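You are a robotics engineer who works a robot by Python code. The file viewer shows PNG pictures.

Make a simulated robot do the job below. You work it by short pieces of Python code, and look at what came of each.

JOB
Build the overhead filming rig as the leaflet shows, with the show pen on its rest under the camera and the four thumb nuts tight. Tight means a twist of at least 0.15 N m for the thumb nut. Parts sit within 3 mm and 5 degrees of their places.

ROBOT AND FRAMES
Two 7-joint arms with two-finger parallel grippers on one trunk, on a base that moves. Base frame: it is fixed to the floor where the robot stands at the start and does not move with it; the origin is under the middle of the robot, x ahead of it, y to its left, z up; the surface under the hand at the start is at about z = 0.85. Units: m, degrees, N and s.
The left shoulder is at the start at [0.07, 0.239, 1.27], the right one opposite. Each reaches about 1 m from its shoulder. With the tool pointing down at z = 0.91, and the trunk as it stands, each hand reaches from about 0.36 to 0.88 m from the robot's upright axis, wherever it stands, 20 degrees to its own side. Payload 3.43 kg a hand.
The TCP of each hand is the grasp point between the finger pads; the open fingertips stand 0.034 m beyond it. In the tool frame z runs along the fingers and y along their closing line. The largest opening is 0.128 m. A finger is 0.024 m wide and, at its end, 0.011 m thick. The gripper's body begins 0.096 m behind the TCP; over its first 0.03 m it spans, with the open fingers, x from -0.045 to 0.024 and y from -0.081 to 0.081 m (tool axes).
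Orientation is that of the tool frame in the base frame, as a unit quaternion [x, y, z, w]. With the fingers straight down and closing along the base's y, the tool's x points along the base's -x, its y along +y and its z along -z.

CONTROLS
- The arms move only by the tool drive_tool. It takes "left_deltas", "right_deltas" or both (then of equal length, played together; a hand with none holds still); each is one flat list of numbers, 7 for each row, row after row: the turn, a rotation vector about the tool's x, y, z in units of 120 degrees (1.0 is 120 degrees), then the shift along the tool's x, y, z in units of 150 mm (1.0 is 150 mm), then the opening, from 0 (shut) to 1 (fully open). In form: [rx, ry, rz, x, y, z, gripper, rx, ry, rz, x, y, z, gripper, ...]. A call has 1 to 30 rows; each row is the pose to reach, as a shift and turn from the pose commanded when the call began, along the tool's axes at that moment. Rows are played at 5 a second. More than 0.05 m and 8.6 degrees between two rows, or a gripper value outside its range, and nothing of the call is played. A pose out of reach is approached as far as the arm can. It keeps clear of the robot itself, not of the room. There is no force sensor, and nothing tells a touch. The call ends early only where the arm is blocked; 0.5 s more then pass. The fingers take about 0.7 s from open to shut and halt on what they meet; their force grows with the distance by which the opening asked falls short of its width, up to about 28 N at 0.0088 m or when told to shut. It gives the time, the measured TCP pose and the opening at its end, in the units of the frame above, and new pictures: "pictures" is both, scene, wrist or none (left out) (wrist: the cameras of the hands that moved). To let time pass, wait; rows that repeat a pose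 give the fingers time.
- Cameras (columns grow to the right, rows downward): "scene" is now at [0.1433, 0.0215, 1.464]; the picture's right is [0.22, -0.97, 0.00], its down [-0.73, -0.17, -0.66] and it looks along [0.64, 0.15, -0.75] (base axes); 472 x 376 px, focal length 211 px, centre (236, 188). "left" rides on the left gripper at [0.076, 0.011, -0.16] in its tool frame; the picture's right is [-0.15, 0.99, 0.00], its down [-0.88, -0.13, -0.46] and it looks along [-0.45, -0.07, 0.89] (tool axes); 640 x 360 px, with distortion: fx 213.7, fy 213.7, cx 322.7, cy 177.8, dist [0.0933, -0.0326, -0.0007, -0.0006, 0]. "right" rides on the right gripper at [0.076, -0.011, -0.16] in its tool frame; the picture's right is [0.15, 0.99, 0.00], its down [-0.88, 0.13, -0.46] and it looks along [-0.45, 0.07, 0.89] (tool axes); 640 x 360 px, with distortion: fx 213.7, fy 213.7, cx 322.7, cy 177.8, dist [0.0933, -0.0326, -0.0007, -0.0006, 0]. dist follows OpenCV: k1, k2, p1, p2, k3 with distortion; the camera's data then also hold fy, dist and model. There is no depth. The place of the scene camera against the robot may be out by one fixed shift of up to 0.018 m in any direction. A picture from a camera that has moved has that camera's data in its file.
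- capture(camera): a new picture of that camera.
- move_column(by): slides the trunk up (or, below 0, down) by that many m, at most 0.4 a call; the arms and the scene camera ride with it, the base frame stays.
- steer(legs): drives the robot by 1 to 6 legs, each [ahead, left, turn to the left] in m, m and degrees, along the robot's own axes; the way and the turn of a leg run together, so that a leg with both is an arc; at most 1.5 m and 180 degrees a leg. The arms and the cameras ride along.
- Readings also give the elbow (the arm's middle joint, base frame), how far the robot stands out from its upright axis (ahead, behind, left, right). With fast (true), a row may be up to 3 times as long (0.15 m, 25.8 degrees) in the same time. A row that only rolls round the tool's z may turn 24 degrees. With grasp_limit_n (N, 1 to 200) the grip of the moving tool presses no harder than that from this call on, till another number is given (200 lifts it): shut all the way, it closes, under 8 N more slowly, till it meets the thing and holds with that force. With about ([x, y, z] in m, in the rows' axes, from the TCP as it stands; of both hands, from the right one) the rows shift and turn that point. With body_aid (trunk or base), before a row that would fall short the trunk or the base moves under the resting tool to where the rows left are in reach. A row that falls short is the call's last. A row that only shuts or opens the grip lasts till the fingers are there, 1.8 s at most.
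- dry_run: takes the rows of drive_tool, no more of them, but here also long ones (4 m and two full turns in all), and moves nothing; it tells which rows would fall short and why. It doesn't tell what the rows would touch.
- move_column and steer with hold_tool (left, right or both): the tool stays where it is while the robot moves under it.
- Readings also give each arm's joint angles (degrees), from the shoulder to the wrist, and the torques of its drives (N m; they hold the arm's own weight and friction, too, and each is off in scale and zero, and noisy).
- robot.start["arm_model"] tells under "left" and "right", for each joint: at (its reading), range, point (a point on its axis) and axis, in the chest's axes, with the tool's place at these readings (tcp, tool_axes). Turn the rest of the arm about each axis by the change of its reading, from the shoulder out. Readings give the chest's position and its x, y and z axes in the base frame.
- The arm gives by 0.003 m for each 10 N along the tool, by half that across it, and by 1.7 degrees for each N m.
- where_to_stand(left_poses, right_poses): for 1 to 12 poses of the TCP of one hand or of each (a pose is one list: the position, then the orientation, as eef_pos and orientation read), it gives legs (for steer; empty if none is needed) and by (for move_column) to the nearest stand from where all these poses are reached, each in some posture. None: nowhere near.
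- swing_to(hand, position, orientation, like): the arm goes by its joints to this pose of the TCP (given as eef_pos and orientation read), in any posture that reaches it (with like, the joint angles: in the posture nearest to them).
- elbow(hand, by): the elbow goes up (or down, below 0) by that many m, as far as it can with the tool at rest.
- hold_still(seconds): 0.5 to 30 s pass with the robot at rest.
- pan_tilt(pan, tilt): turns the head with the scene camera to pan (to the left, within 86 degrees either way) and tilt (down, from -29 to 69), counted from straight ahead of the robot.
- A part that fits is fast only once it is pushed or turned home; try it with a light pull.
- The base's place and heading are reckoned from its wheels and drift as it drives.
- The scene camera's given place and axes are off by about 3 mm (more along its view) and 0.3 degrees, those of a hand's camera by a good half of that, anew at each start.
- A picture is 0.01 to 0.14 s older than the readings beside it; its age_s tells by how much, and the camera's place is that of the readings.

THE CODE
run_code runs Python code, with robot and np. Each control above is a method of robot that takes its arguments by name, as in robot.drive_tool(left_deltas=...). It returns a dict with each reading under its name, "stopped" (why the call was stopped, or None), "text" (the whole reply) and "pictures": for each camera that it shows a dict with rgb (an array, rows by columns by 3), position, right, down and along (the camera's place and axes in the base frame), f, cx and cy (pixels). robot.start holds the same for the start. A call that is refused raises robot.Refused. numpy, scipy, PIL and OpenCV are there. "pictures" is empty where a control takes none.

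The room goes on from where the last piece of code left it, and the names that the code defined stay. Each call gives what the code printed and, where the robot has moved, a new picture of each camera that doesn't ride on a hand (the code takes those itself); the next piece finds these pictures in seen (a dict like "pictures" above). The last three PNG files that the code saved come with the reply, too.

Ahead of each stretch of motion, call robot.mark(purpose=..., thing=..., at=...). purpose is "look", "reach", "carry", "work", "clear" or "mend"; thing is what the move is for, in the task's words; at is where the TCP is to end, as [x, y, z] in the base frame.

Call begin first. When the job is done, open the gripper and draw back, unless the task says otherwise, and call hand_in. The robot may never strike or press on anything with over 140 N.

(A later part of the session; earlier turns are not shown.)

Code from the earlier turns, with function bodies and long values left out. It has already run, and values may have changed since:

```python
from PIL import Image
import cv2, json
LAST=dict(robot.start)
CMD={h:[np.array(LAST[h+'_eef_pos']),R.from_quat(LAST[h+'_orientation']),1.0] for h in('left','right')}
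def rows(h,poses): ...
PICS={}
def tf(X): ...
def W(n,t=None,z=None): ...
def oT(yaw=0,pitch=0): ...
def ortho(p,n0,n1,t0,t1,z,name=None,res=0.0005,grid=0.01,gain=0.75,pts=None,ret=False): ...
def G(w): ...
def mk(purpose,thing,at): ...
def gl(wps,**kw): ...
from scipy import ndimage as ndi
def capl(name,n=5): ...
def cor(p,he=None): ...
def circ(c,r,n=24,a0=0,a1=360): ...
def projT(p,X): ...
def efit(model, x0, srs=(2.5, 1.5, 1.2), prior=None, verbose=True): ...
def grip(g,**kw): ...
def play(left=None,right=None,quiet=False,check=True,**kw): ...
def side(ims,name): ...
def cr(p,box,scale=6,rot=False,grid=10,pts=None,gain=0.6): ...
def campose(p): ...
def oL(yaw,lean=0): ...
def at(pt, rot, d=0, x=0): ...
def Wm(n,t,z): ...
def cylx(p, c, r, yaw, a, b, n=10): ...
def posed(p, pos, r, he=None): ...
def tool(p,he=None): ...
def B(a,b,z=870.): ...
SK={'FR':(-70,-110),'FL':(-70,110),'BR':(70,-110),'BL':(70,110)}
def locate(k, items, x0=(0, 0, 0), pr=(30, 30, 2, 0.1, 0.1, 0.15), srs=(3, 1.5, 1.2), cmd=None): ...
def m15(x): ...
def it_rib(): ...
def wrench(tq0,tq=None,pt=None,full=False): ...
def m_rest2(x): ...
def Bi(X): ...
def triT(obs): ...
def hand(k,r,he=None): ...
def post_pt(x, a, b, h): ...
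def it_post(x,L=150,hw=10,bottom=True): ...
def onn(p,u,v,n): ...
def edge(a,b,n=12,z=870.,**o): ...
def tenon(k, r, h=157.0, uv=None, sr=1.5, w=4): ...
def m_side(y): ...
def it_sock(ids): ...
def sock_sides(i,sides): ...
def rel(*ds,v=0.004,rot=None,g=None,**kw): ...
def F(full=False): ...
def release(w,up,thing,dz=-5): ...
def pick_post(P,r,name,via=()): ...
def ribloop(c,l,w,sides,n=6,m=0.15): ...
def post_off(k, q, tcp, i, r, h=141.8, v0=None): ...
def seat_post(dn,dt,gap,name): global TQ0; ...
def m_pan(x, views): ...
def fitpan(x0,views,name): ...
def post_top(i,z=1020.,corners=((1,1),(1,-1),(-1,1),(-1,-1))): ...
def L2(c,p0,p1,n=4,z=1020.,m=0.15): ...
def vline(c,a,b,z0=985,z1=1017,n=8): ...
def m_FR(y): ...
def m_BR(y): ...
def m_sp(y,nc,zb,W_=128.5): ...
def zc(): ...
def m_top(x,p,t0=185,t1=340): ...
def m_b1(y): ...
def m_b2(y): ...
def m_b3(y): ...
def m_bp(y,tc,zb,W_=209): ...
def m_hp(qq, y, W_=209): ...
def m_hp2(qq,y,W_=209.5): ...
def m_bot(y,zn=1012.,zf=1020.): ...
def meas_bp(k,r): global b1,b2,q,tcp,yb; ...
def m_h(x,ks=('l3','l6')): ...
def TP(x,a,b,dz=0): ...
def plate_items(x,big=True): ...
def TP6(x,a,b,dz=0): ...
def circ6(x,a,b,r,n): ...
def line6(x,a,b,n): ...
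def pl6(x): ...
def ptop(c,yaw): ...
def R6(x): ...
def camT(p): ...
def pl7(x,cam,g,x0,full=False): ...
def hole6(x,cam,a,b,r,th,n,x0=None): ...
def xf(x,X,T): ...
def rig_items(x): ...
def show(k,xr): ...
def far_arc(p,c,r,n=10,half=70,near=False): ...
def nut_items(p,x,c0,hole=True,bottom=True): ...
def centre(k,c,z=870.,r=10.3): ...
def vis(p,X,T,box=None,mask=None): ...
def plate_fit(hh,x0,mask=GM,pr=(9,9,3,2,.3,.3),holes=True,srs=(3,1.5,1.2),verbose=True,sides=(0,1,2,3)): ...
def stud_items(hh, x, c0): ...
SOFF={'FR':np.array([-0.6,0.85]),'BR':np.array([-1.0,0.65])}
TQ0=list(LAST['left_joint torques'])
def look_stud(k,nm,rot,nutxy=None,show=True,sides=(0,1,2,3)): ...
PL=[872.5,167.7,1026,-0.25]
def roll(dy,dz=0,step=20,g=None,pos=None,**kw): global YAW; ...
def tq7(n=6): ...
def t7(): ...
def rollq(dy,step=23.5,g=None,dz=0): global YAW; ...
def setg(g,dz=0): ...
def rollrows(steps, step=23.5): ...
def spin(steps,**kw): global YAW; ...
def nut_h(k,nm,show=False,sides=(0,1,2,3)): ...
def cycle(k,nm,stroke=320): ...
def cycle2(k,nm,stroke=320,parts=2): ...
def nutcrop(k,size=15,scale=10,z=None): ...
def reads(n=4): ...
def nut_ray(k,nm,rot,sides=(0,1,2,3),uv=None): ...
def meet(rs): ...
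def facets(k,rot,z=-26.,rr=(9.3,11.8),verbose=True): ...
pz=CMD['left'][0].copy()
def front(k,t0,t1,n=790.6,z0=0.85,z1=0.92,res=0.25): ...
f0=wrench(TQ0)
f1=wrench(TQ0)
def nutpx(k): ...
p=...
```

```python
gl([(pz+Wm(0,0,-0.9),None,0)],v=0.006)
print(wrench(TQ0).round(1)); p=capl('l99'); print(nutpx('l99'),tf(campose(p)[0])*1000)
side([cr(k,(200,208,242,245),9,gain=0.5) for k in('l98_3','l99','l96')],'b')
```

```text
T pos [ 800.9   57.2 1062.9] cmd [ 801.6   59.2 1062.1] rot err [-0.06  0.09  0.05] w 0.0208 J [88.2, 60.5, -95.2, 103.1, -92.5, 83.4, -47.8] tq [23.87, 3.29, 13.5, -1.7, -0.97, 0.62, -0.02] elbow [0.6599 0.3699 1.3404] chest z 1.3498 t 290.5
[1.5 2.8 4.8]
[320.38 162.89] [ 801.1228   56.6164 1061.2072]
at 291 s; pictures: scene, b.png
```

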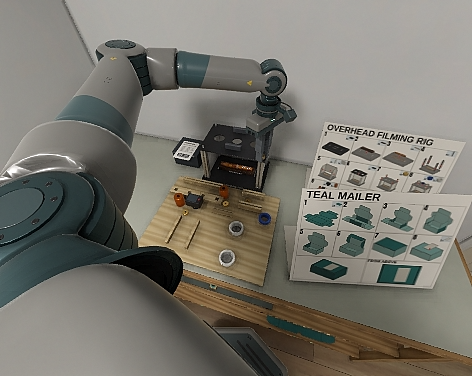

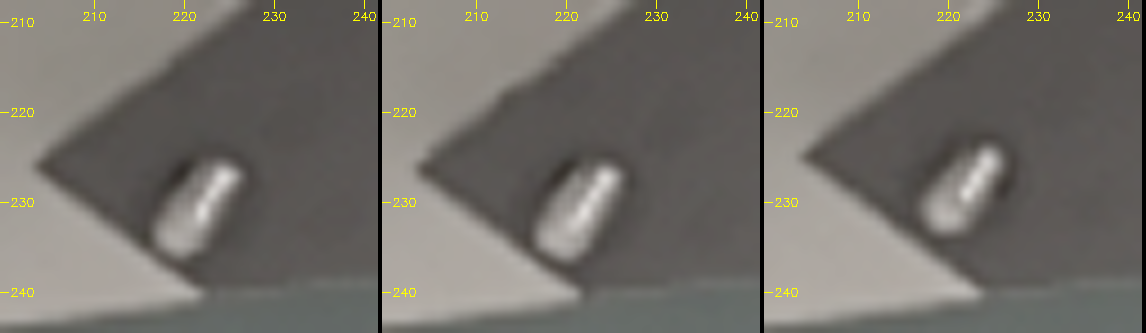

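```python
gl([(pz+Wm(0,0,0.3),None,0)],v=0.006)
print(wrench(TQ0).round(1)); p=capl('l100'); print(nutpx('l100'),tf(campose(p)[0])*1000)
side([cr(k,(200,208,242,245),9,gain=0.5) for k in('l99','l100','l96')],'b')
```

```text
T pos [ 800.9   57.2 1062.9] cmd [ 801.6   59.2 1063.3] rot err [-0.06  0.09  0.05] w 0.0208 J [88.2, 60.5, -95.2, 103.2, -92.5, 83.4, -47.8] tq [25.13, 4.39, 14.55, -2.48, -1.17, 0.84, -0.11] elbow [0.6599 0.3699 1.3404] chest z 1.3499 t 290.9
[2.4 4.2 7.8]
[320.32 162.85] [ 801.1318   56.6836 1061.2347]
at 291 s; pictures: scene, b.png
```

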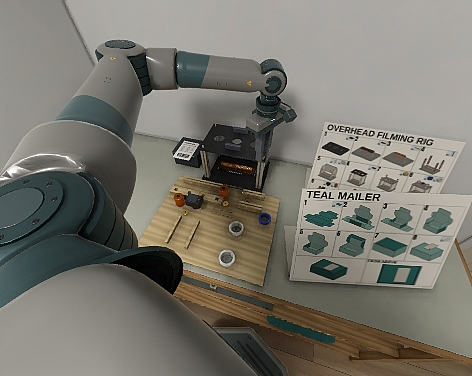

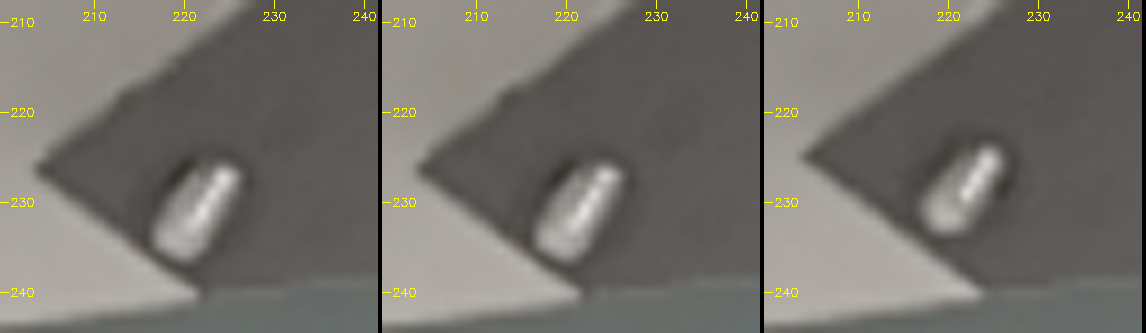

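```python
gl([(pz+Wm(0,0,-2),None,0)],v=0.006)
mk('work','thumb nut',CMD['left'][0])
spin([('r',-47)])
p=capl('l101'); z1=tf(campose(p)[0])[2]*1000; f1=wrench(TQ0); print(f1.round(1),nutpx('l101'),z1)
up=(7.5-f1[2])/2.4; print('up',up)
gl([(CMD['left'][0]+Wm(0,0,min(up,3.5)),None,0)],v=0.006)
p=capl('l102'); print(wrench(TQ0).round(1),nutpx('l102'),tf(campose(p)[0])*1000)
side([cr(k,(180,60,480,250),2.6,grid=50) for k in('l101','l102')],'b')
d=PICS['l102']['rgb'].astype(float)-PICS['l101']['rgb']; side([np.clip(128+3*d,0,255).astype(np.uint8)],'a')
```

```text
T pos [ 801.    57.3 1062.9] cmd [ 801.6   59.2 1061. ] rot err [-0.13  0.19  0.05] w 0.0208 J [88.1, 60.6, -95.1, 103.1, -92.4, 83.3, -47.9] tq [22.96, 2.99, 13.01, -1.94, -0.89, 1.12, 0.04] elbow [0.6599 0.3699 1.3404] chest z 1.3501 t 291.3
 yaw 13 z 1063.6 J7 -95 tq7 -0.16 w 0.0206 yawerr 0.26 t 292.2 [-1.1  1.1  0.4]
[-1.1  1.1  0.4] [319.79 160.07] 1062.896913171894
up 2.9487475558354976
T pos [ 801.9   58.7 1063.6] cmd [ 801.6   59.2 1063.9] rot err [-0.41 -0.31  0.03] w 0.0205 J [86.7, 60.7, -94.1, 103.1, -93.4, 83.0, -94.8] tq [25.17, 2.97, 14.61, -0.78, -0.41, 0.71, -0.05] elbow [0.6614 0.3702 1.3411] chest z 1.3576 t 292.8
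[-0.9  2.5  8.6] [319.8  160.03] [ 801.673    58.5512 1062.91  ]
at 293 s; pictures: scene, b.png, a.png
```

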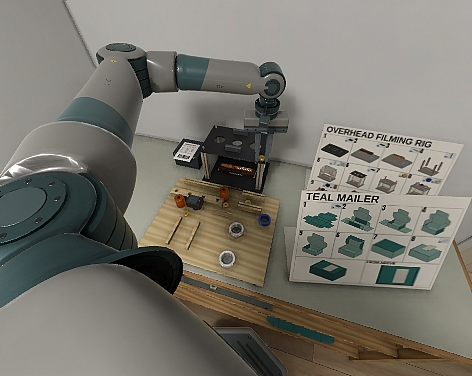

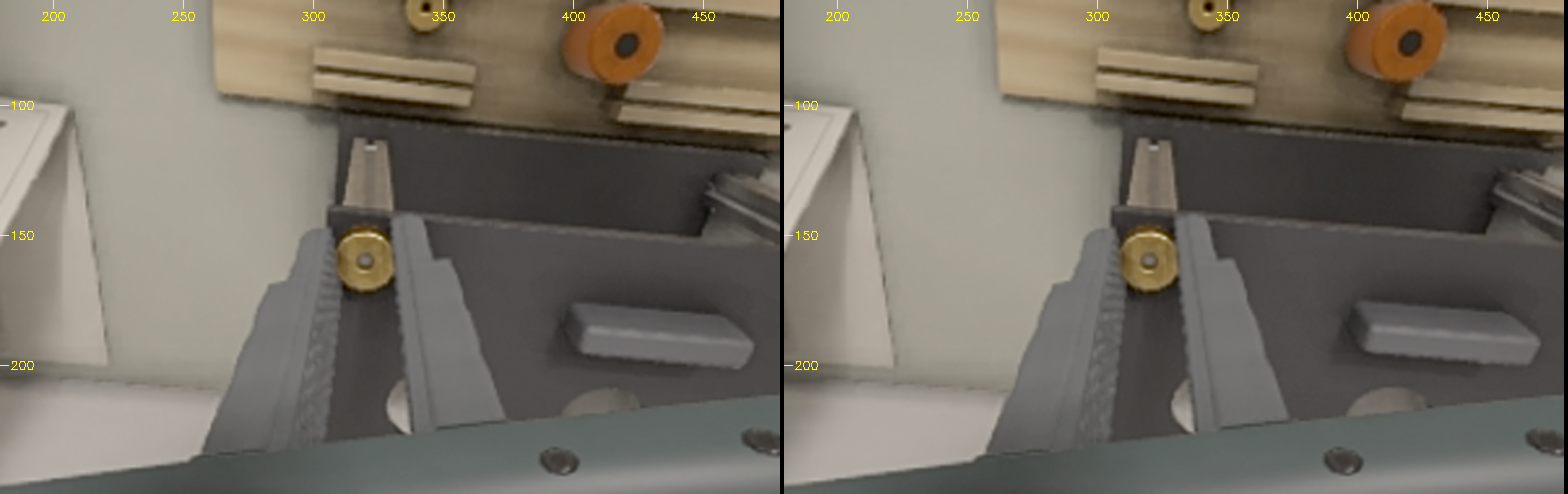

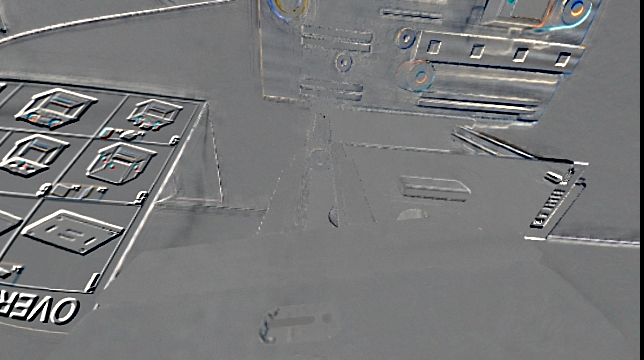

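```python
def wallview(k,n,t0=-120,t1=380,z0=840,z1=1120,res=1.0):
    q=cor(k) if k[0]=='l' else PICS[k]
    ts=np.arange(t1,t0,-res); zs=np.arange(z1,z0,-res); Tt,Zz=np.meshgrid(ts,zs); X=np.stack([np.full_like(Tt,n),Tt,Zz],-1)
    uv=projT(q,X).astype(np.float32); front=((W(X/1000)-q['position'])@q['along'])/np.linalg.norm(W(X/1000)-q['position'],axis=-1)>0.45
    im=cv2.remap(q['rgb'],uv[...,0],uv[...,1],cv2.INTER_CUBIC).astype(float).mean(-1)*front
    l=np.log(im+5); hp=ndi.gaussian_filter(l,1.5)-ndi.gaussian_filter(l,14)
    o=np.clip(128+hp*1500,0,255).astype(np.uint8); o=np.dstack([o]*3).copy()
    for t in range(-100,380,50): cv2.putText(o,str(t),(int((t1-t)/res)-10,12),0,0.35,(255,0,0),1); cv2.line(o,(int((t1-t)/res),14),(int((t1-t)/res),20),(255,0,0),1)
    for z in range(850,1120,50): cv2.putText(o,str(z),(0,int((z1-z)/res)+4),0,0.35,(255,0,0),1)
    cv2.putText(o,k,(40,35),0,0.5,(0,0,255),2)
    return o
rowsI=[np.hstack([wallview(k,1015.) for k in kk]) for kk in(('l71','l77','l76'),('l95','l84','l67'),('s86','s67','l102'))]
side([np.vstack(rowsI)],'a')
```

```text
at 293 s; pictures: a.png
```

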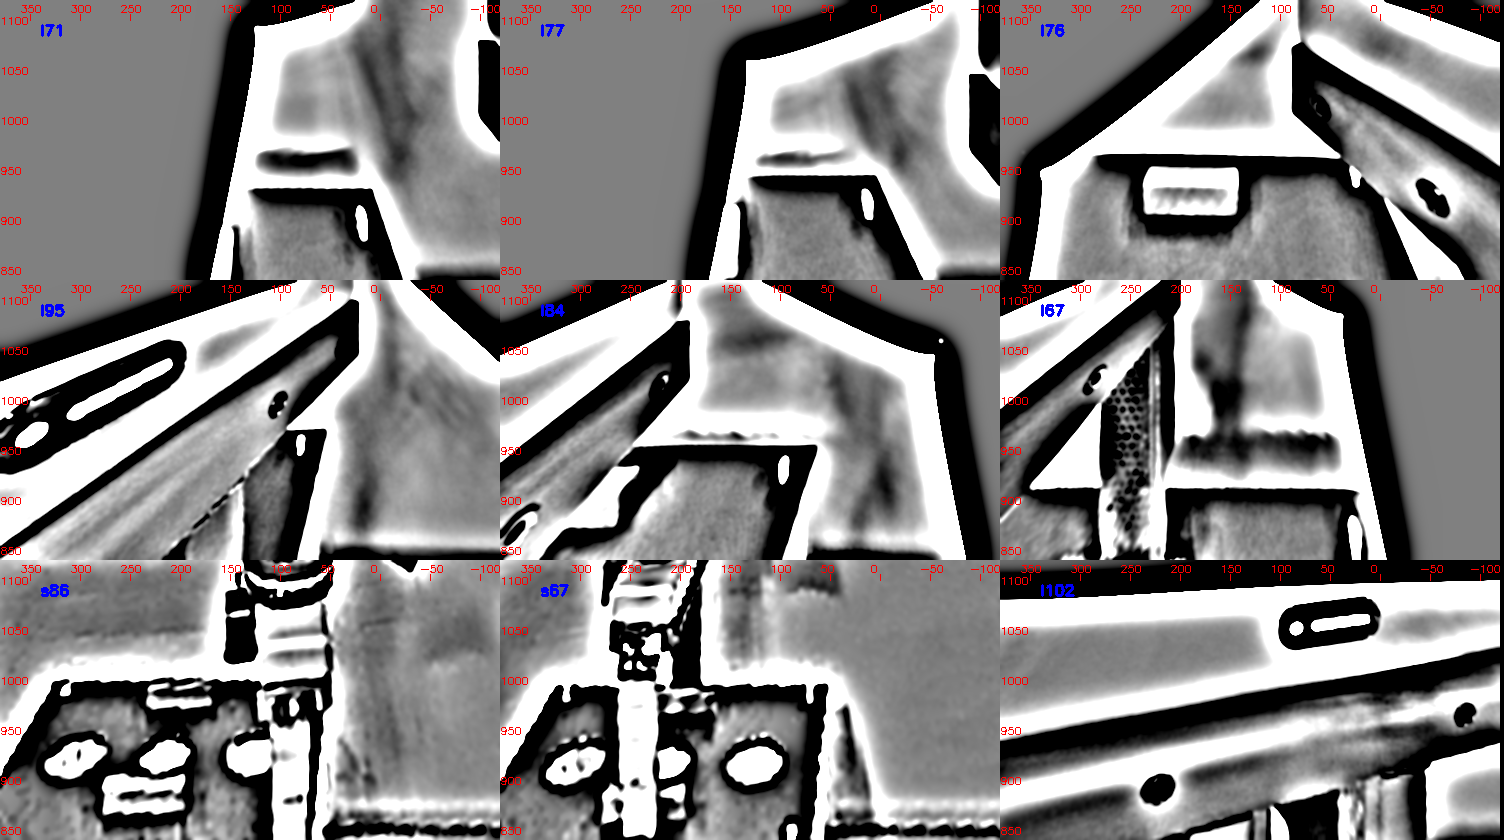

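```python
def wprof(k,n,t0,t1,z0=915,z1=1030):
    q=cor(k); ts=np.arange(t0,t1,1.); zs=np.arange(z0,z1,0.5); Tt,Zz=np.meshgrid(ts,zs); X=np.stack([np.full_like(Tt,n),Tt,Zz],-1)
    uv=projT(q,X).astype(np.float32); im=cv2.remap(q['rgb'].astype(np.float32),uv[...,0],uv[...,1],cv2.INTER_LINEAR).mean(-1)
    return zs,im.mean(1)
import PIL.ImageDraw as ID
def plot(curves,name,xr,yr,size=(1000,450)):
    im=Image.new('RGB',size,'white'); d=ID.Draw(im); cols=['red','blue','green','black','orange','purple','cyan','brown']
    f=lambda x,y:((x-xr[0])/(xr[1]-xr[0])*size[0],size[1]-(y-yr[0])/(yr[1]-yr[0])*size[1])
    for x in np.arange(xr[0],xr[1],10): d.line([f(x,yr[0]),f(x,yr[1])],fill=(220,220,220)); d.text(f(x,yr[1]),str(int(x)),fill='black')
    for i,(l,x,y) in enumerate(curves): d.line([f(a,b) for a,b in zip(x,y)],fill=cols[i]); d.text((10,20+12*i),l,fill=cols[i])
    im.save(name+'.png')
cs=[(k,*wprof(k,1015.,t0,t1,900,1040)) for k,t0,t1 in(('l63',45,95),('l64',45,95),('l65',45,95),('l66',45,95),('l67',45,95),('l71',45,95))]
plot(cs,'a',(900,1040),(90,190))
side([np.hstack([wallview(k,1015.) for k in('l63','l64','l66')])],'b')
```

```text
at 293 s; pictures: a.png, b.png
```

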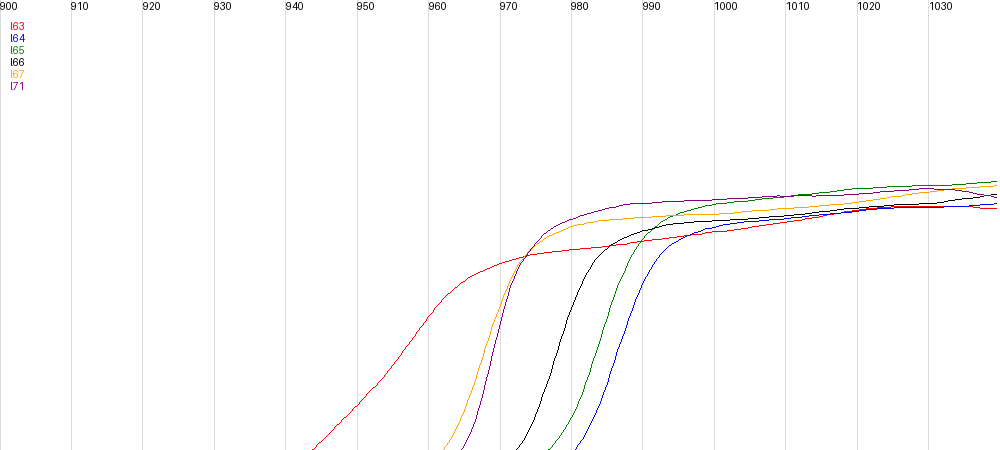

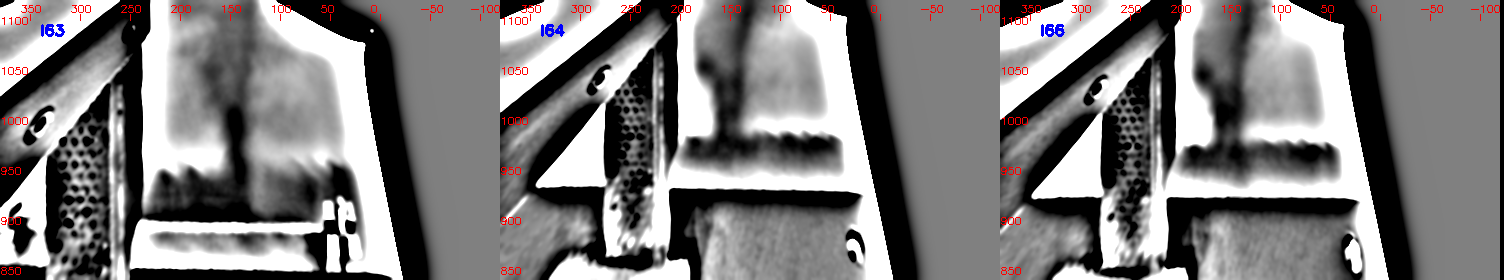

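```python
a=ortho(cor('l102'),0.66,0.78,0.04,0.22,0.875,res=0.00025,ret=True,gain=0.8)
b=ortho(cor('l71'),0.66,0.78,0.04,0.22,0.875,res=0.00025,ret=True,gain=0.8)
side([a,b],'a')
a=ortho(cor('l62'),0.66,0.76,0.13,0.23,0.875,res=0.00018,ret=True,gain=0.8)
b=ortho(cor('l68'),0.57,0.69,0.23,0.36,0.8705,res=0.0002,ret=True,gain=0.8)
side([a,b],'b')
```

```text
at 293 s; pictures: a.png, b.png
```

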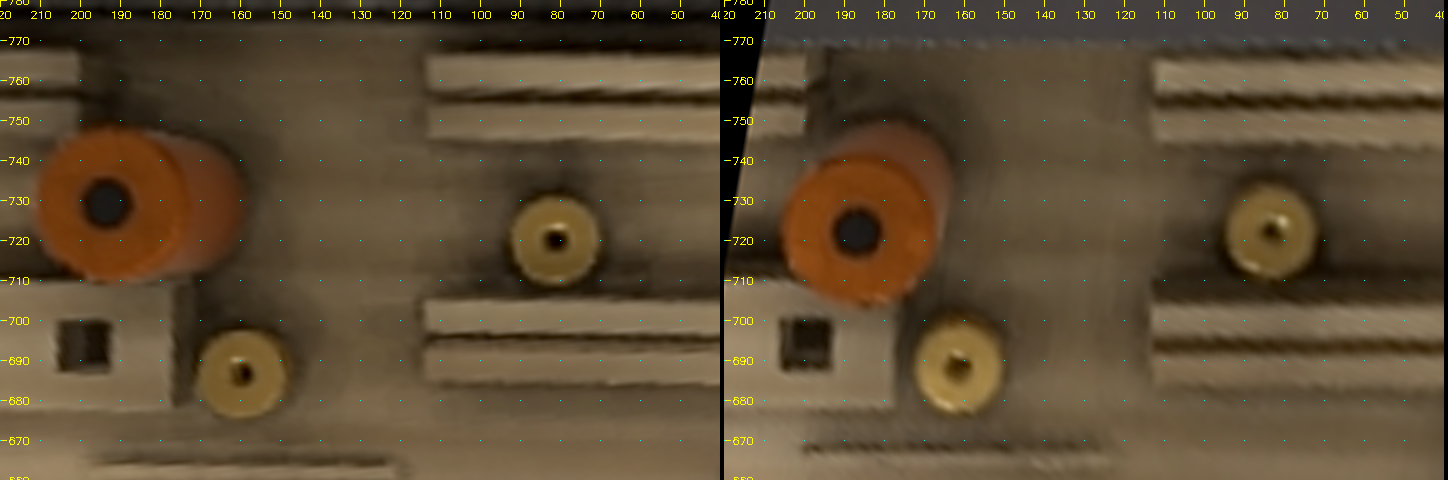

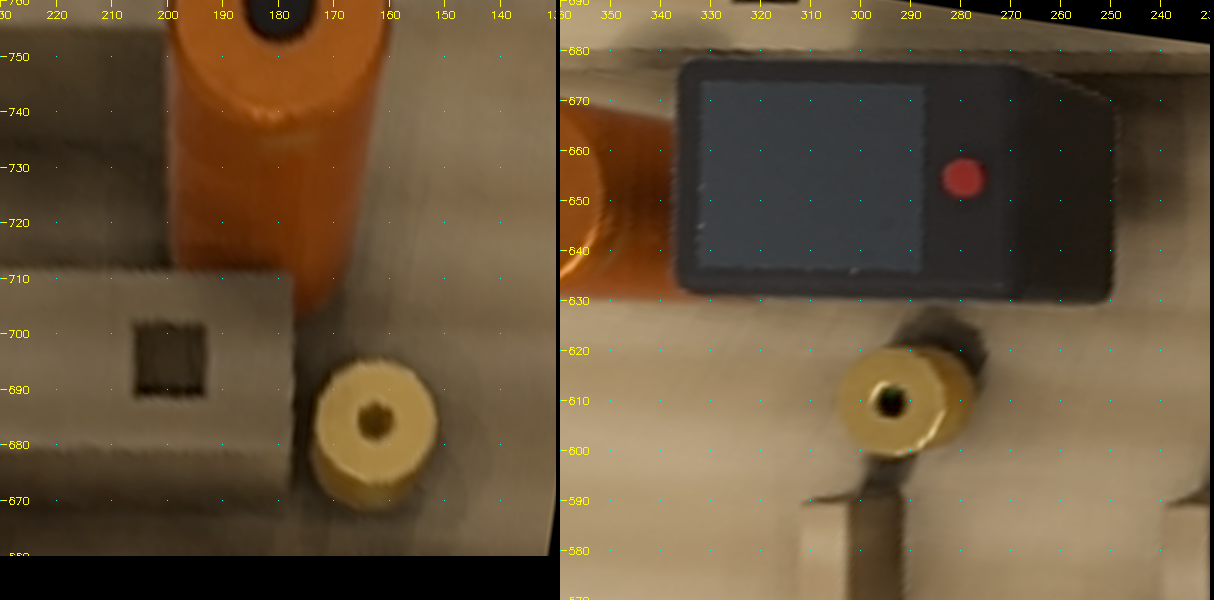

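```python
rB=oT(179.6,-20)
def nutpose(c,rot,back=0): return at(c,rot,38.8+back,-7.3)
p0,r0,_=CMD['left']
mk('clear','thumb nut',Wm(801.6,59.2,1092))
play(left=[(p0+Wm(0,0,-1.5),r0,0),(p0+Wm(0,0,-1.5),r0,G(0.036)),(p0+Wm(0,0,-1.5),r0,G(0.036)),(p0+Wm(0,0,-1.5),r0,G(0.036))],quiet=True)
N4=np.array([609.4,294.2,858.5])
mk('reach','thumb nut',nutpose(N4,rB))
gl([(Wm(798,61,1090),oT(25,0),G(0.036)),(Wm(715,170,1075),oT(105,-8),None),(nutpose(N4,rB,75)+Wm(22,-8,0),oT(168,-18),None),(nutpose(N4,rB,30),rB,G(0.034))],v=0.035,blend=0.03)
p=capl('l103'); tcp=tf(campose(p)[0])*1000; print(tcp,'rot',tf(np.degrees((campose(p)[1]*rB.inv()).as_rotvec())))
uv,y=centre('l103',N4[:2],z=870.5); print(y)
side([cr(p,(0,0,640,360),2,grid=50)],'a')
side([cr(p,(uv[0]-50,uv[1]-50,uv[0]+50,uv[1]+40),9,pts=[uv])],'b')
```

```text
T pos [592.4 294.4 925.9] cmd [592.7 294.3 925.6] rot err [-0.12 -0.58 -0.2 ] w 0.035 J [71.6, 97.6, -124.5, 140.0, -158.5, 57.0, 97.1] tq [2.7, 6.46, 7.85, 2.64, -0.55, 0.3, -0.03] elbow [0.4559 0.5619 1.348 ] chest z 1.3581 t 299.3
[593.4466 293.7575 926.3411] rot [-0.2077 -0.4188 -0.2444]
[609.7315 294.4463  10.8625]
at 299 s; pictures: scene, a.png, b.png
```

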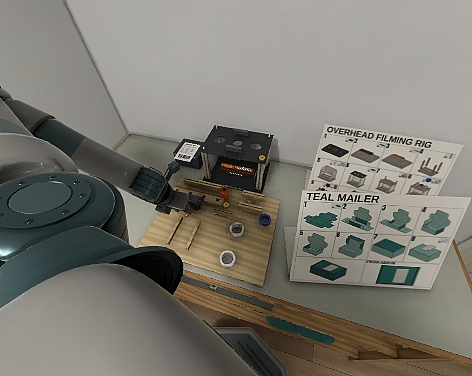

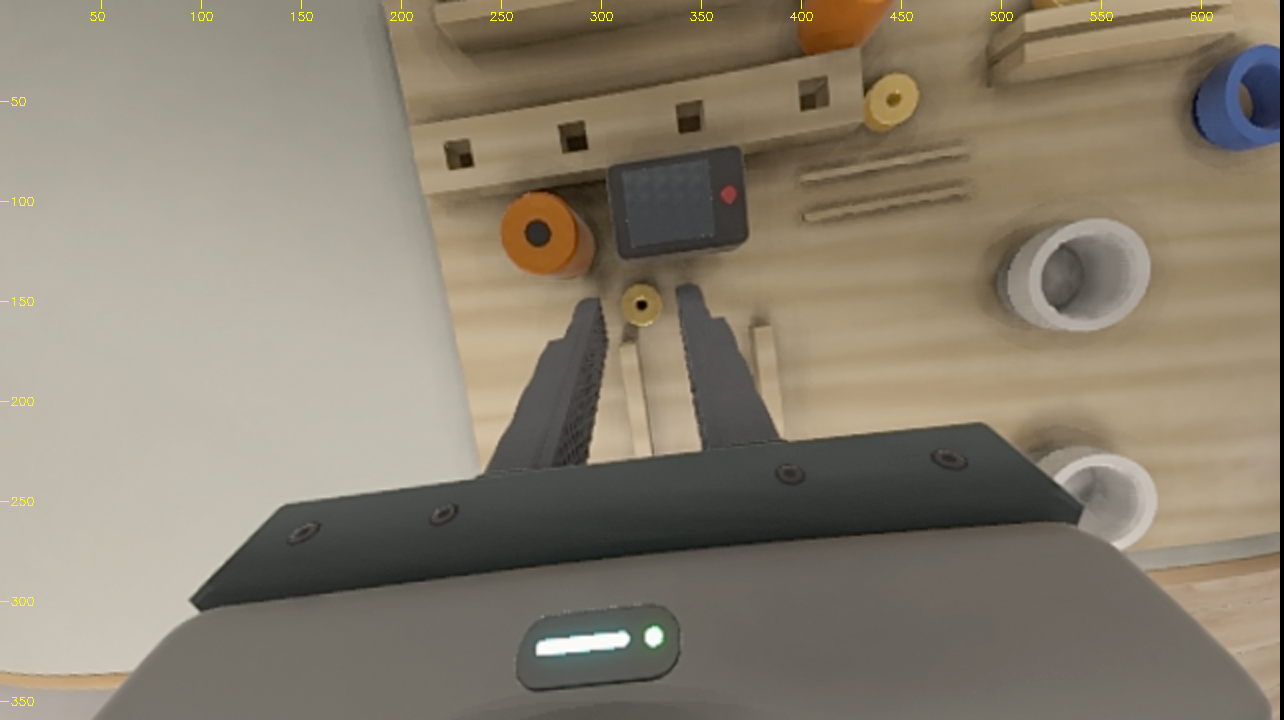

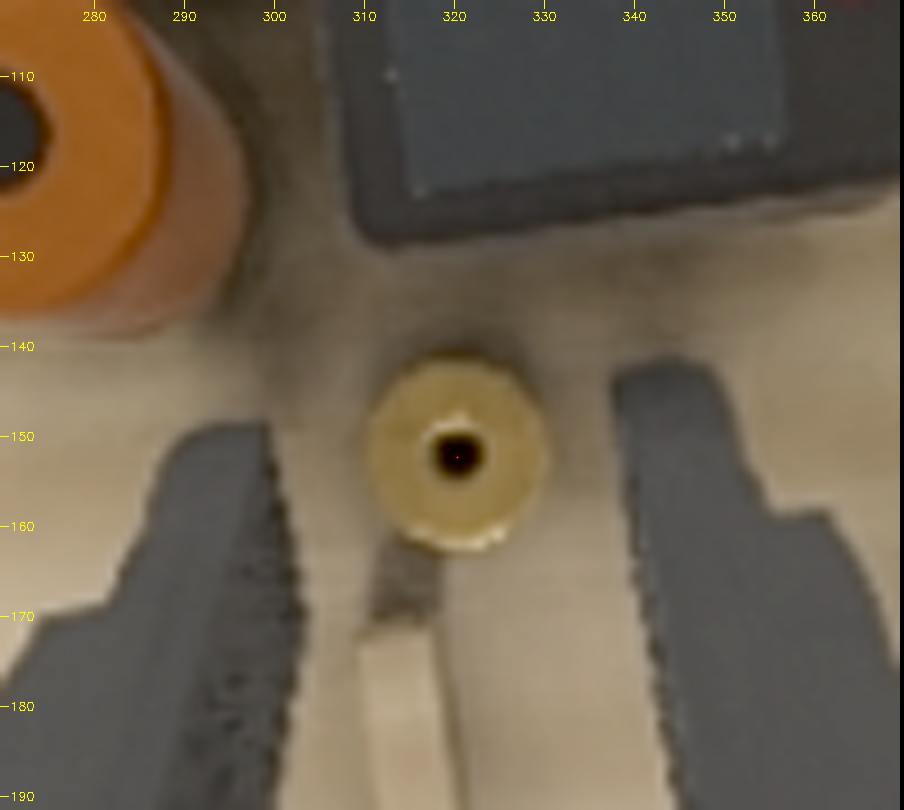

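```python
N4=np.array([609.1,294.8,858.3])
gl([(nutpose(N4,rB),rB,G(0.033))],v=0.008)
TQ0=list(LAST['left_joint torques'])
p=capl('l104'); tcp=tf(campose(p)[0])*1000; print(tcp,'rot',tf(np.degrees((campose(p)[1]*rB.inv()).as_rotvec())))
uv,y=centre('l104',N4[:2],z=870.5); print(y,'nut bottom in tool',campose(p)[1].inv().apply(Wm(y[0],y[1],858.5)-campose(p)[0])*1000)
side([cr(p,(uv[0]-50,uv[1]-50,uv[0]+50,uv[1]+40),9,pts=[uv])],'b')
```

```text
T pos [603.1 295.3 897.1] cmd [602.7 294.8 897.3] rot err [-0.24 -0.47 -0.22] w 0.0339 J [70.2, 93.6, -126.5, 135.5, -161.6, 54.4, 101.2] tq [3.25, 7.14, 6.91, 2.64, -0.73, 0.28, 0.05] elbow [0.4817 0.5468 1.3384] chest z 1.3581 t 300.9
[604.7576 295.021  897.3655] rot [-0.1804 -0.3462 -0.1696]
[610.3603 295.0866  10.8003] nut bottom in tool [-8.2618 -0.2417 38.3875]
at 301 s; pictures: scene, b.png
```

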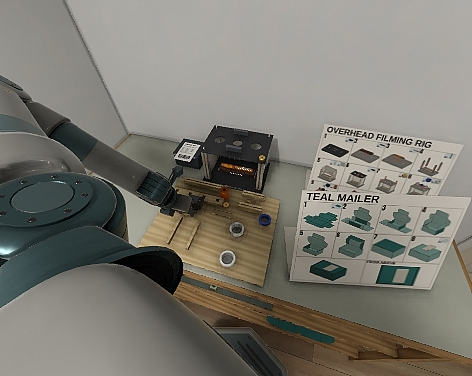

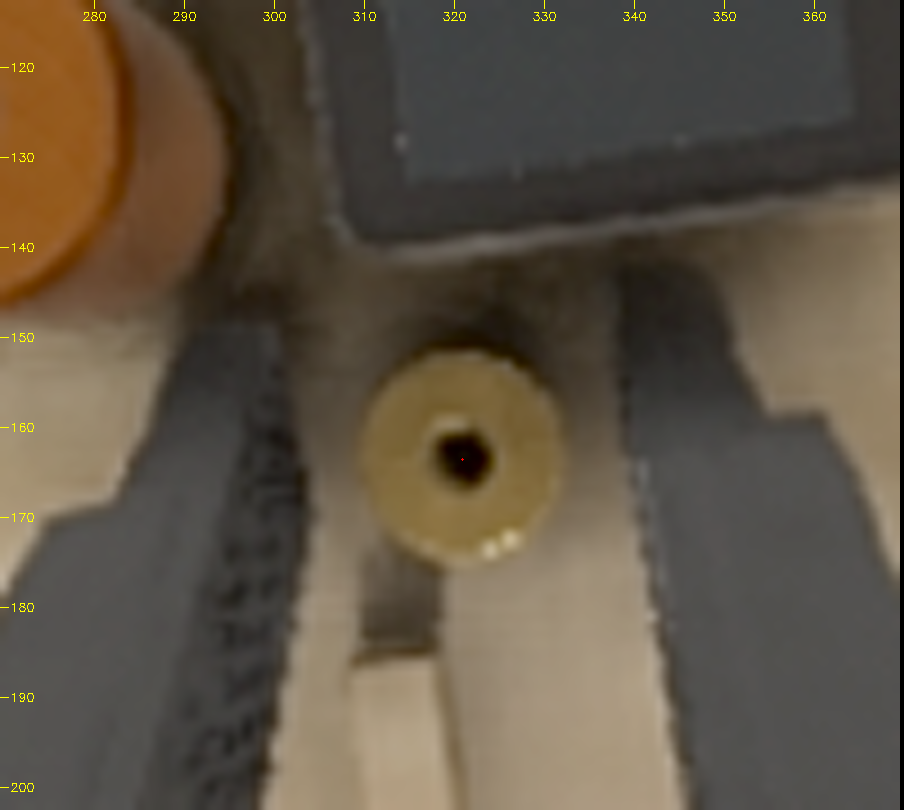

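```python
play(left=[(CMD['left'][0]+Wm(-1,0,0),rB,G(0.033))],quiet=True)
grip(0)
p=capl('l105'); tcp=tf(campose(p)[0])*1000
uv,y=centre('l105',N4[:2],z=870.5); NT=campose(p)[1].inv().apply(Wm(y[0],y[1],858.5)-campose(p)[0])*1000; print(tcp,y,'nut bottom in tool',NT)
def oB(yaw): return oT(yaw,-20)
def npose(c,yaw,nt=None):
    nt=NT if nt is None else nt; r=oB(yaw); return Wm(*c)-r.apply(nt/1000),r
def long_rows(seq):
    # rotation vectors unwrapped along the sequence
    rw=np.array(rows('left',seq)).reshape(-1,7); prev=np.zeros(3)
    for i in range(len(rw)):
        v=rw[i,:3]*120; a=np.linalg.norm(v)
        if a>1e-6:
            alt=v*(a-360)/a
            if np.linalg.norm(alt-prev)<np.linalg.norm(v-prev): v=alt
        rw[i,:3]=v/120; prev=v
    return [float(x) for x in rw.ravel()]
BLs=np.array([942.7,278.0,1030.]); BRs=np.array([941.2,58.2,1030.])
for S in(BLs,BRs):
    seq=[(CMD['left'][0]+Wm(-8,0,40),rB,0),(Wm(650,290,1040),rB,0),(Wm(730,285,1105),oB(200),0),(*npose(S+[-40,0,30],250),0)]+[(*npose(S,y_),0) for y_ in(260,240,220,200,180,160,140,120,100,120,140,160,180,200,220,240,260)]
    print(robot.dry_run(left_deltas=long_rows(seq))['text'])
side([cr(p,(uv[0]-50,uv[1]-50,uv[0]+50,uv[1]+40),9,pts=[uv])],'b')
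```

```text
T pos [602.7 294.7 897.8] cmd [601.7 294.8 897.3] rot err [-0.14 -0.35 -0.2 ] w 0.0206 J [70.1, 93.7, -126.5, 135.6, -161.6, 54.4, 101.2] tq [3.4, 8.14, 7.45, 2.57, -0.48, 0.22, -0.03] elbow [0.4818 0.5514 1.3404] chest z 1.3581 t 302.0
[603.1645 294.5539 896.4819] [609.7868 294.4775  10.9074] nut bottom in tool [-6.9591 -0.1187 37.9215]
every row is in reach
every row is in reach
at 302 s; pictures: scene, b.png
```

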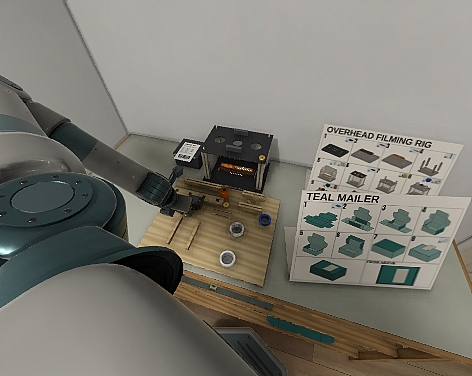

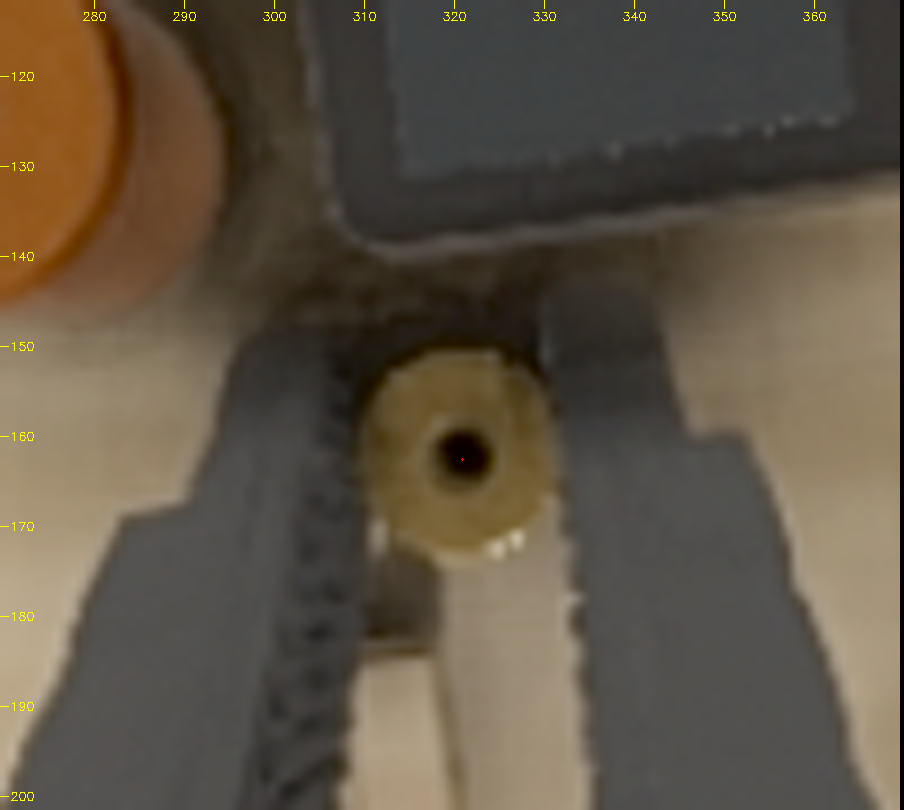

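```python
NT=np.array([-7.0,0,38.3])
mk('carry','thumb nut',npose(BLs,262)[0])
gl([(CMD['left'][0]+Wm(-9,0,36),rB,0),(Wm(650,288,1040),oB(192),0),(Wm(750,265,1108),oB(225),0),(*npose([900,258,1058],258),0),(*npose([941.5,258,1050],262),0)],v=0.03,blend=0.04)
p=capl('l106'); tcp=tf(campose(p)[0])*1000; print(tcp,'rot',tf(np.degrees((campose(p)[1]*CMD['left'][1].inv()).as_rotvec())))
side([cr(p,(0,0,640,360),2,grid=50)],'a')
side([cr(p,(275,110,365,200),10)],'b')
```

```text
T pos [ 938.4  250.3 1090.2] cmd [ 940.6  251.5 1088.4] rot err [ 0.08 -0.22 -0.15] w 0.0206 J [87.5, 62.0, -92.8, 76.2, -106.6, 96.1, 125.0] tq [22.0, 1.0, 11.82, -1.5, -0.69, 0.36, -0.04] elbow [0.6536 0.3781 1.3446] chest z 1.3569 t 306.2
[ 940.5157  250.7001 1091.025 ] rot [ 0.011  -0.2978  0.0079]
at 306 s; pictures: scene, a.png, b.png
```

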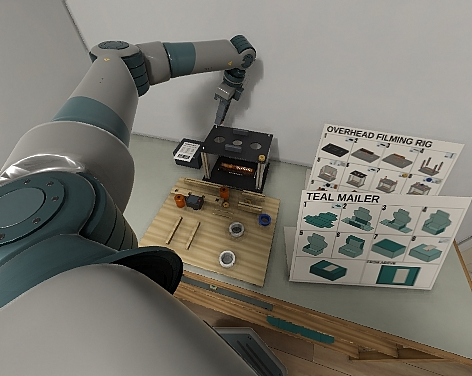

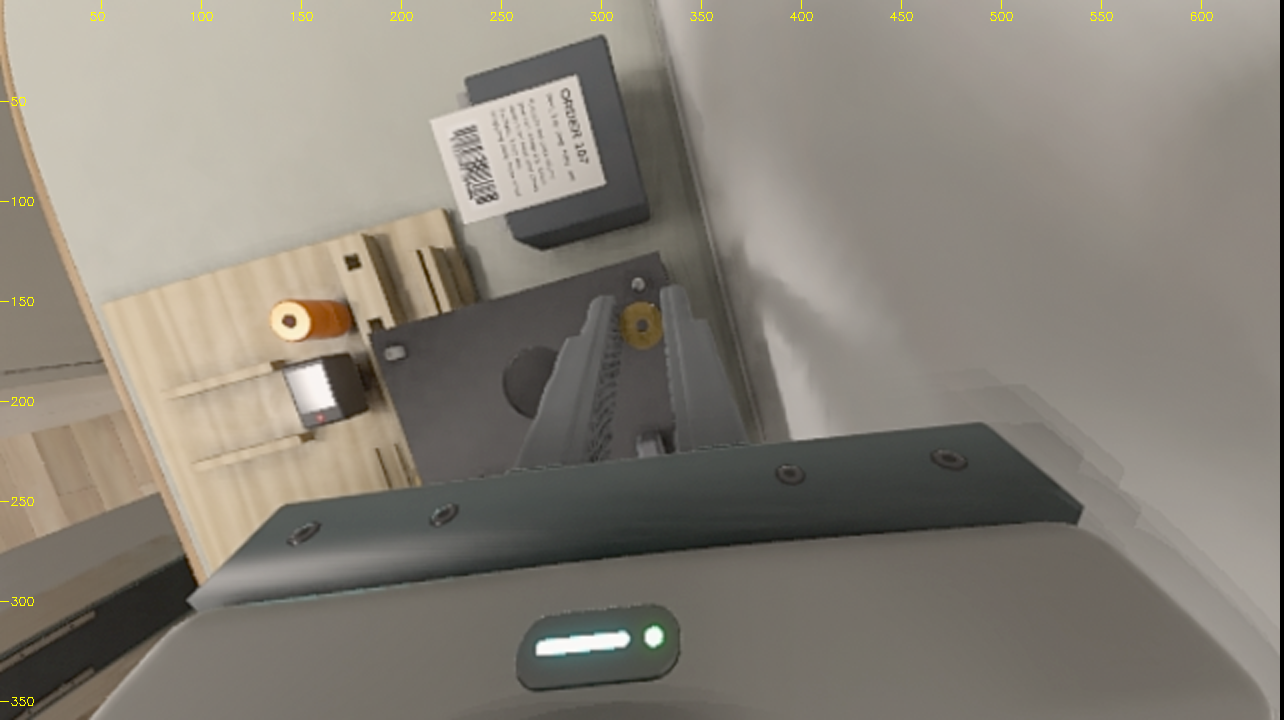

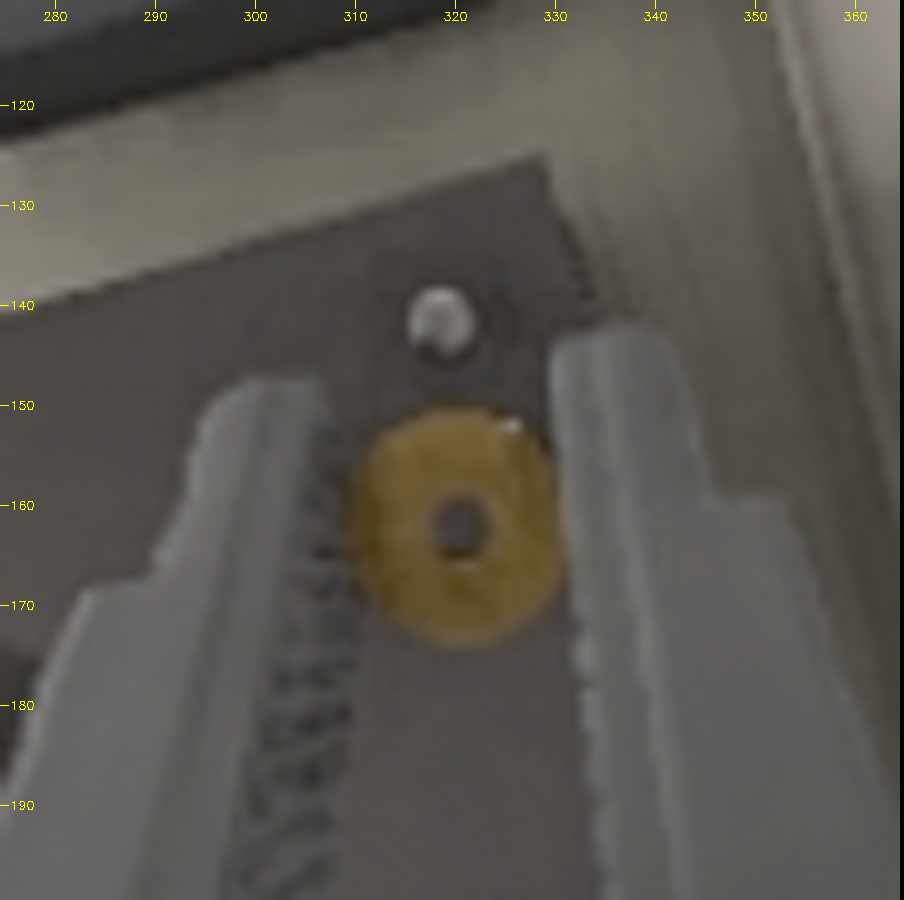

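```python
rot=CMD['left'][1]; h=hand('l106',rot); re=tf(np.degrees((campose(p)[1]*rot.inv()).as_rotvec()))
xp,pts=plate_fit(h,[PL[0]-tcp[0],PL[1]-tcp[1],PL[2]-tcp[2],-0.4-re[2],-re[0],-re[1]],pr=(9,9,1.5,2,.2,.2),holes=False)
def disc(h,c,r,pol=-1,ch=None,pr=.3,srs=(2.5,1.5,1.2),n=20):
    o=dict(pol=pol) if ch is None else dict(pol=pol,ch=ch)
    y=efit(lambda y:[(h,*circ((y[0],y[1],c[2]),y[2],n),o)],[c[0],c[1],r],srs=srs,prior=[9,9,pr],verbose=False); return np.array([y[0],y[1],c[2]]),y[2]
for nm in('BL','FL'):
    c=TP6(xp,*SK[nm],10.5)
    if nm=='BL': s_,r_=disc(h,c,3.0)
    else:
        y=efit(lambda y:stud_items(h,[y[0],y[1],c[2],y[2]],c),[c[0],c[1],3],srs=(2,1.2,1),prior=[3,3,.3],verbose=False); s_,r_=np.r_[y[:2],c[2]],y[2]
    SOFF[nm]=(s_-c)[:2]; print(nm,s_.round(2),r_,'off',SOFF[nm]); pts=np.r_[pts,projT(h,circ(s_,r_,12)[0])]
    if nm=='BL': sBL=s_
nb=tf(rot.apply(NT)); print('nut bottom expected',nb)
nc,r_=disc(h,nb+[0,0,12],10.9,pol=-1,ch=[1,0.6,-1.6],n=32); print('nut outline',nc,r_)
nh,r_=disc(h,nb+[0,0,9],3.0,pol=1,ch=[1,0.6,-1.6]); print('nut hole',nh,r_)
print('move',sBL-nh)
side([cr(p,(180,110,350,250),7,pts=np.r_[pts,projT(h,circ(nh,r_,12)[0])])],'a')
```

```text
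fit [-67.41 -82.86 -63.75  -0.22  -0.05   0.31] sd [0.17 0.03 0.27 0.02 0.06 0.07] med res 0.05 n=53
BL [  2.59  27.33 -53.72] 3.0761430554258467 off [-0.4786  0.4468]
FL [-136.06   27.37  -52.96] 3.184903394413738 off [ 0.8603 -0.0501]
nut bottom expected [  0.9076   6.4581 -38.3844]
nut outline [  0.4919   6.7163 -26.3844] 10.639021861535559
nut hole [  0.3749   6.5368 -29.3844] 2.9863287843363473
move [  2.2201  20.7898 -24.3383]
at 306 s; pictures: a.png
```

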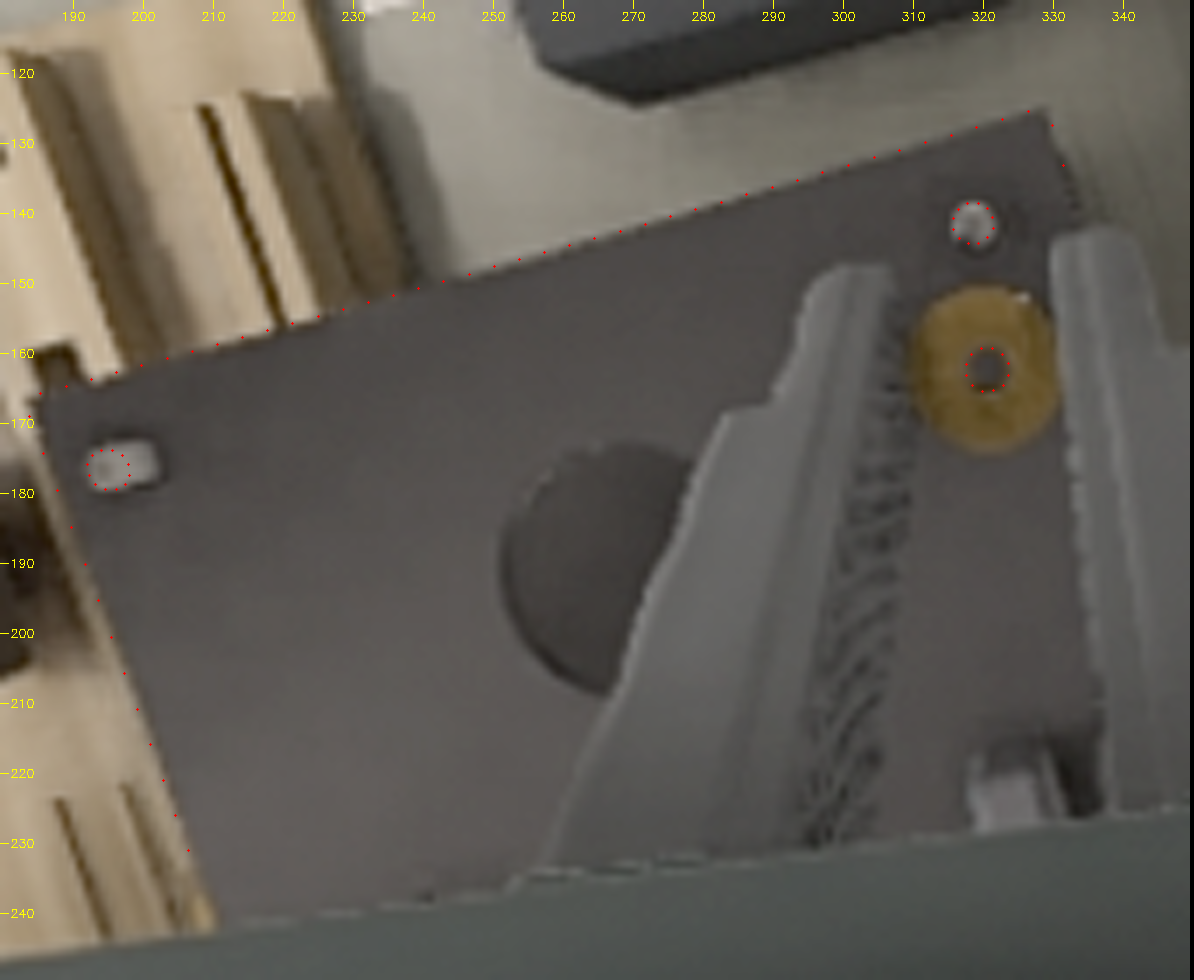

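```python
rel((2.0,20.8,-5),(2.0,20.8,-12.5),v=0.007)
TQ0=list(LAST['left_joint torques'])
def look_back(k,nm,sides=(0,1,2,3),show=True,held=True):
    rot=CMD['left'][1]; p=capl(k); tcp=tf(campose(p)[0])*1000; h=hand(k,rot); re=tf(np.degrees((campose(p)[1]*rot.inv()).as_rotvec()))
    xp,pts=plate_fit(h,[PL[0]-tcp[0],PL[1]-tcp[1],PL[2]-tcp[2],-0.3-re[2],-re[0],-re[1]],pr=(9,9,1.5,2,.2,.2),holes=False,sides=sides,verbose=False)
    a,b=SK[nm]; c=TP6(xp,a+SOFF[nm][0],b+SOFF[nm][1],10.5)
    nb=tf(rot.apply(NT)); z=nb[2]+12 if held else c[2]+3
    nc,r_=disc(h,np.r_[nb[:2],z],10.9,pol=-1,ch=[1,0.6,-1.6],n=32)
    nh,r2=disc(h,nc-[0,0,2],3.0,pol=1,ch=[1,0.6,-1.6],srs=(1.5,1.2))
    print(k,'TCP',tcp.round(1),'stud',c.round(2),'nut',nc.round(2),'hole',nh[:2].round(2),'stud-nut',(c-nc)[:2].round(2),'gap %.1f'%(nb[2]-c[2]),'r %.2f'%r_)
    if show:
        uv=projT(h,c); side([cr(p,(uv[0]-22,uv[1]-24,uv[0]+22,uv[1]+20),16,grid=5,pts=projT(h,circ(c,3,8)[0])),cr(p,(160,60,480,250),3,grid=50,pts=pts)],'a')
    return c,nc,nh,xp
c,nc,nh,xp=look_back('l107','BL')
```

```text
T pos [ 942.4  272.6 1078.2] cmd [ 942.6  272.3 1075.9] rot err [ 0.08 -0.22 -0.15] w 0.0206 J [86.2, 63.3, -92.8, 74.9, -107.1, 94.1, 123.0] tq [21.75, 1.52, 11.54, -1.49, -0.69, 0.37, 0.05] elbow [0.6501 0.3887 1.3409] chest z 1.3569 t 307.9
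l107 TCP [ 942.1  271.5 1076.4] stud [ -0.66   7.67 -40.33] nut [  0.57   6.74 -26.38] hole [0.62 6.81] stud-nut [-1.23  0.93] gap 2.0 r 10.67
at 308 s; pictures: scene, a.png
```

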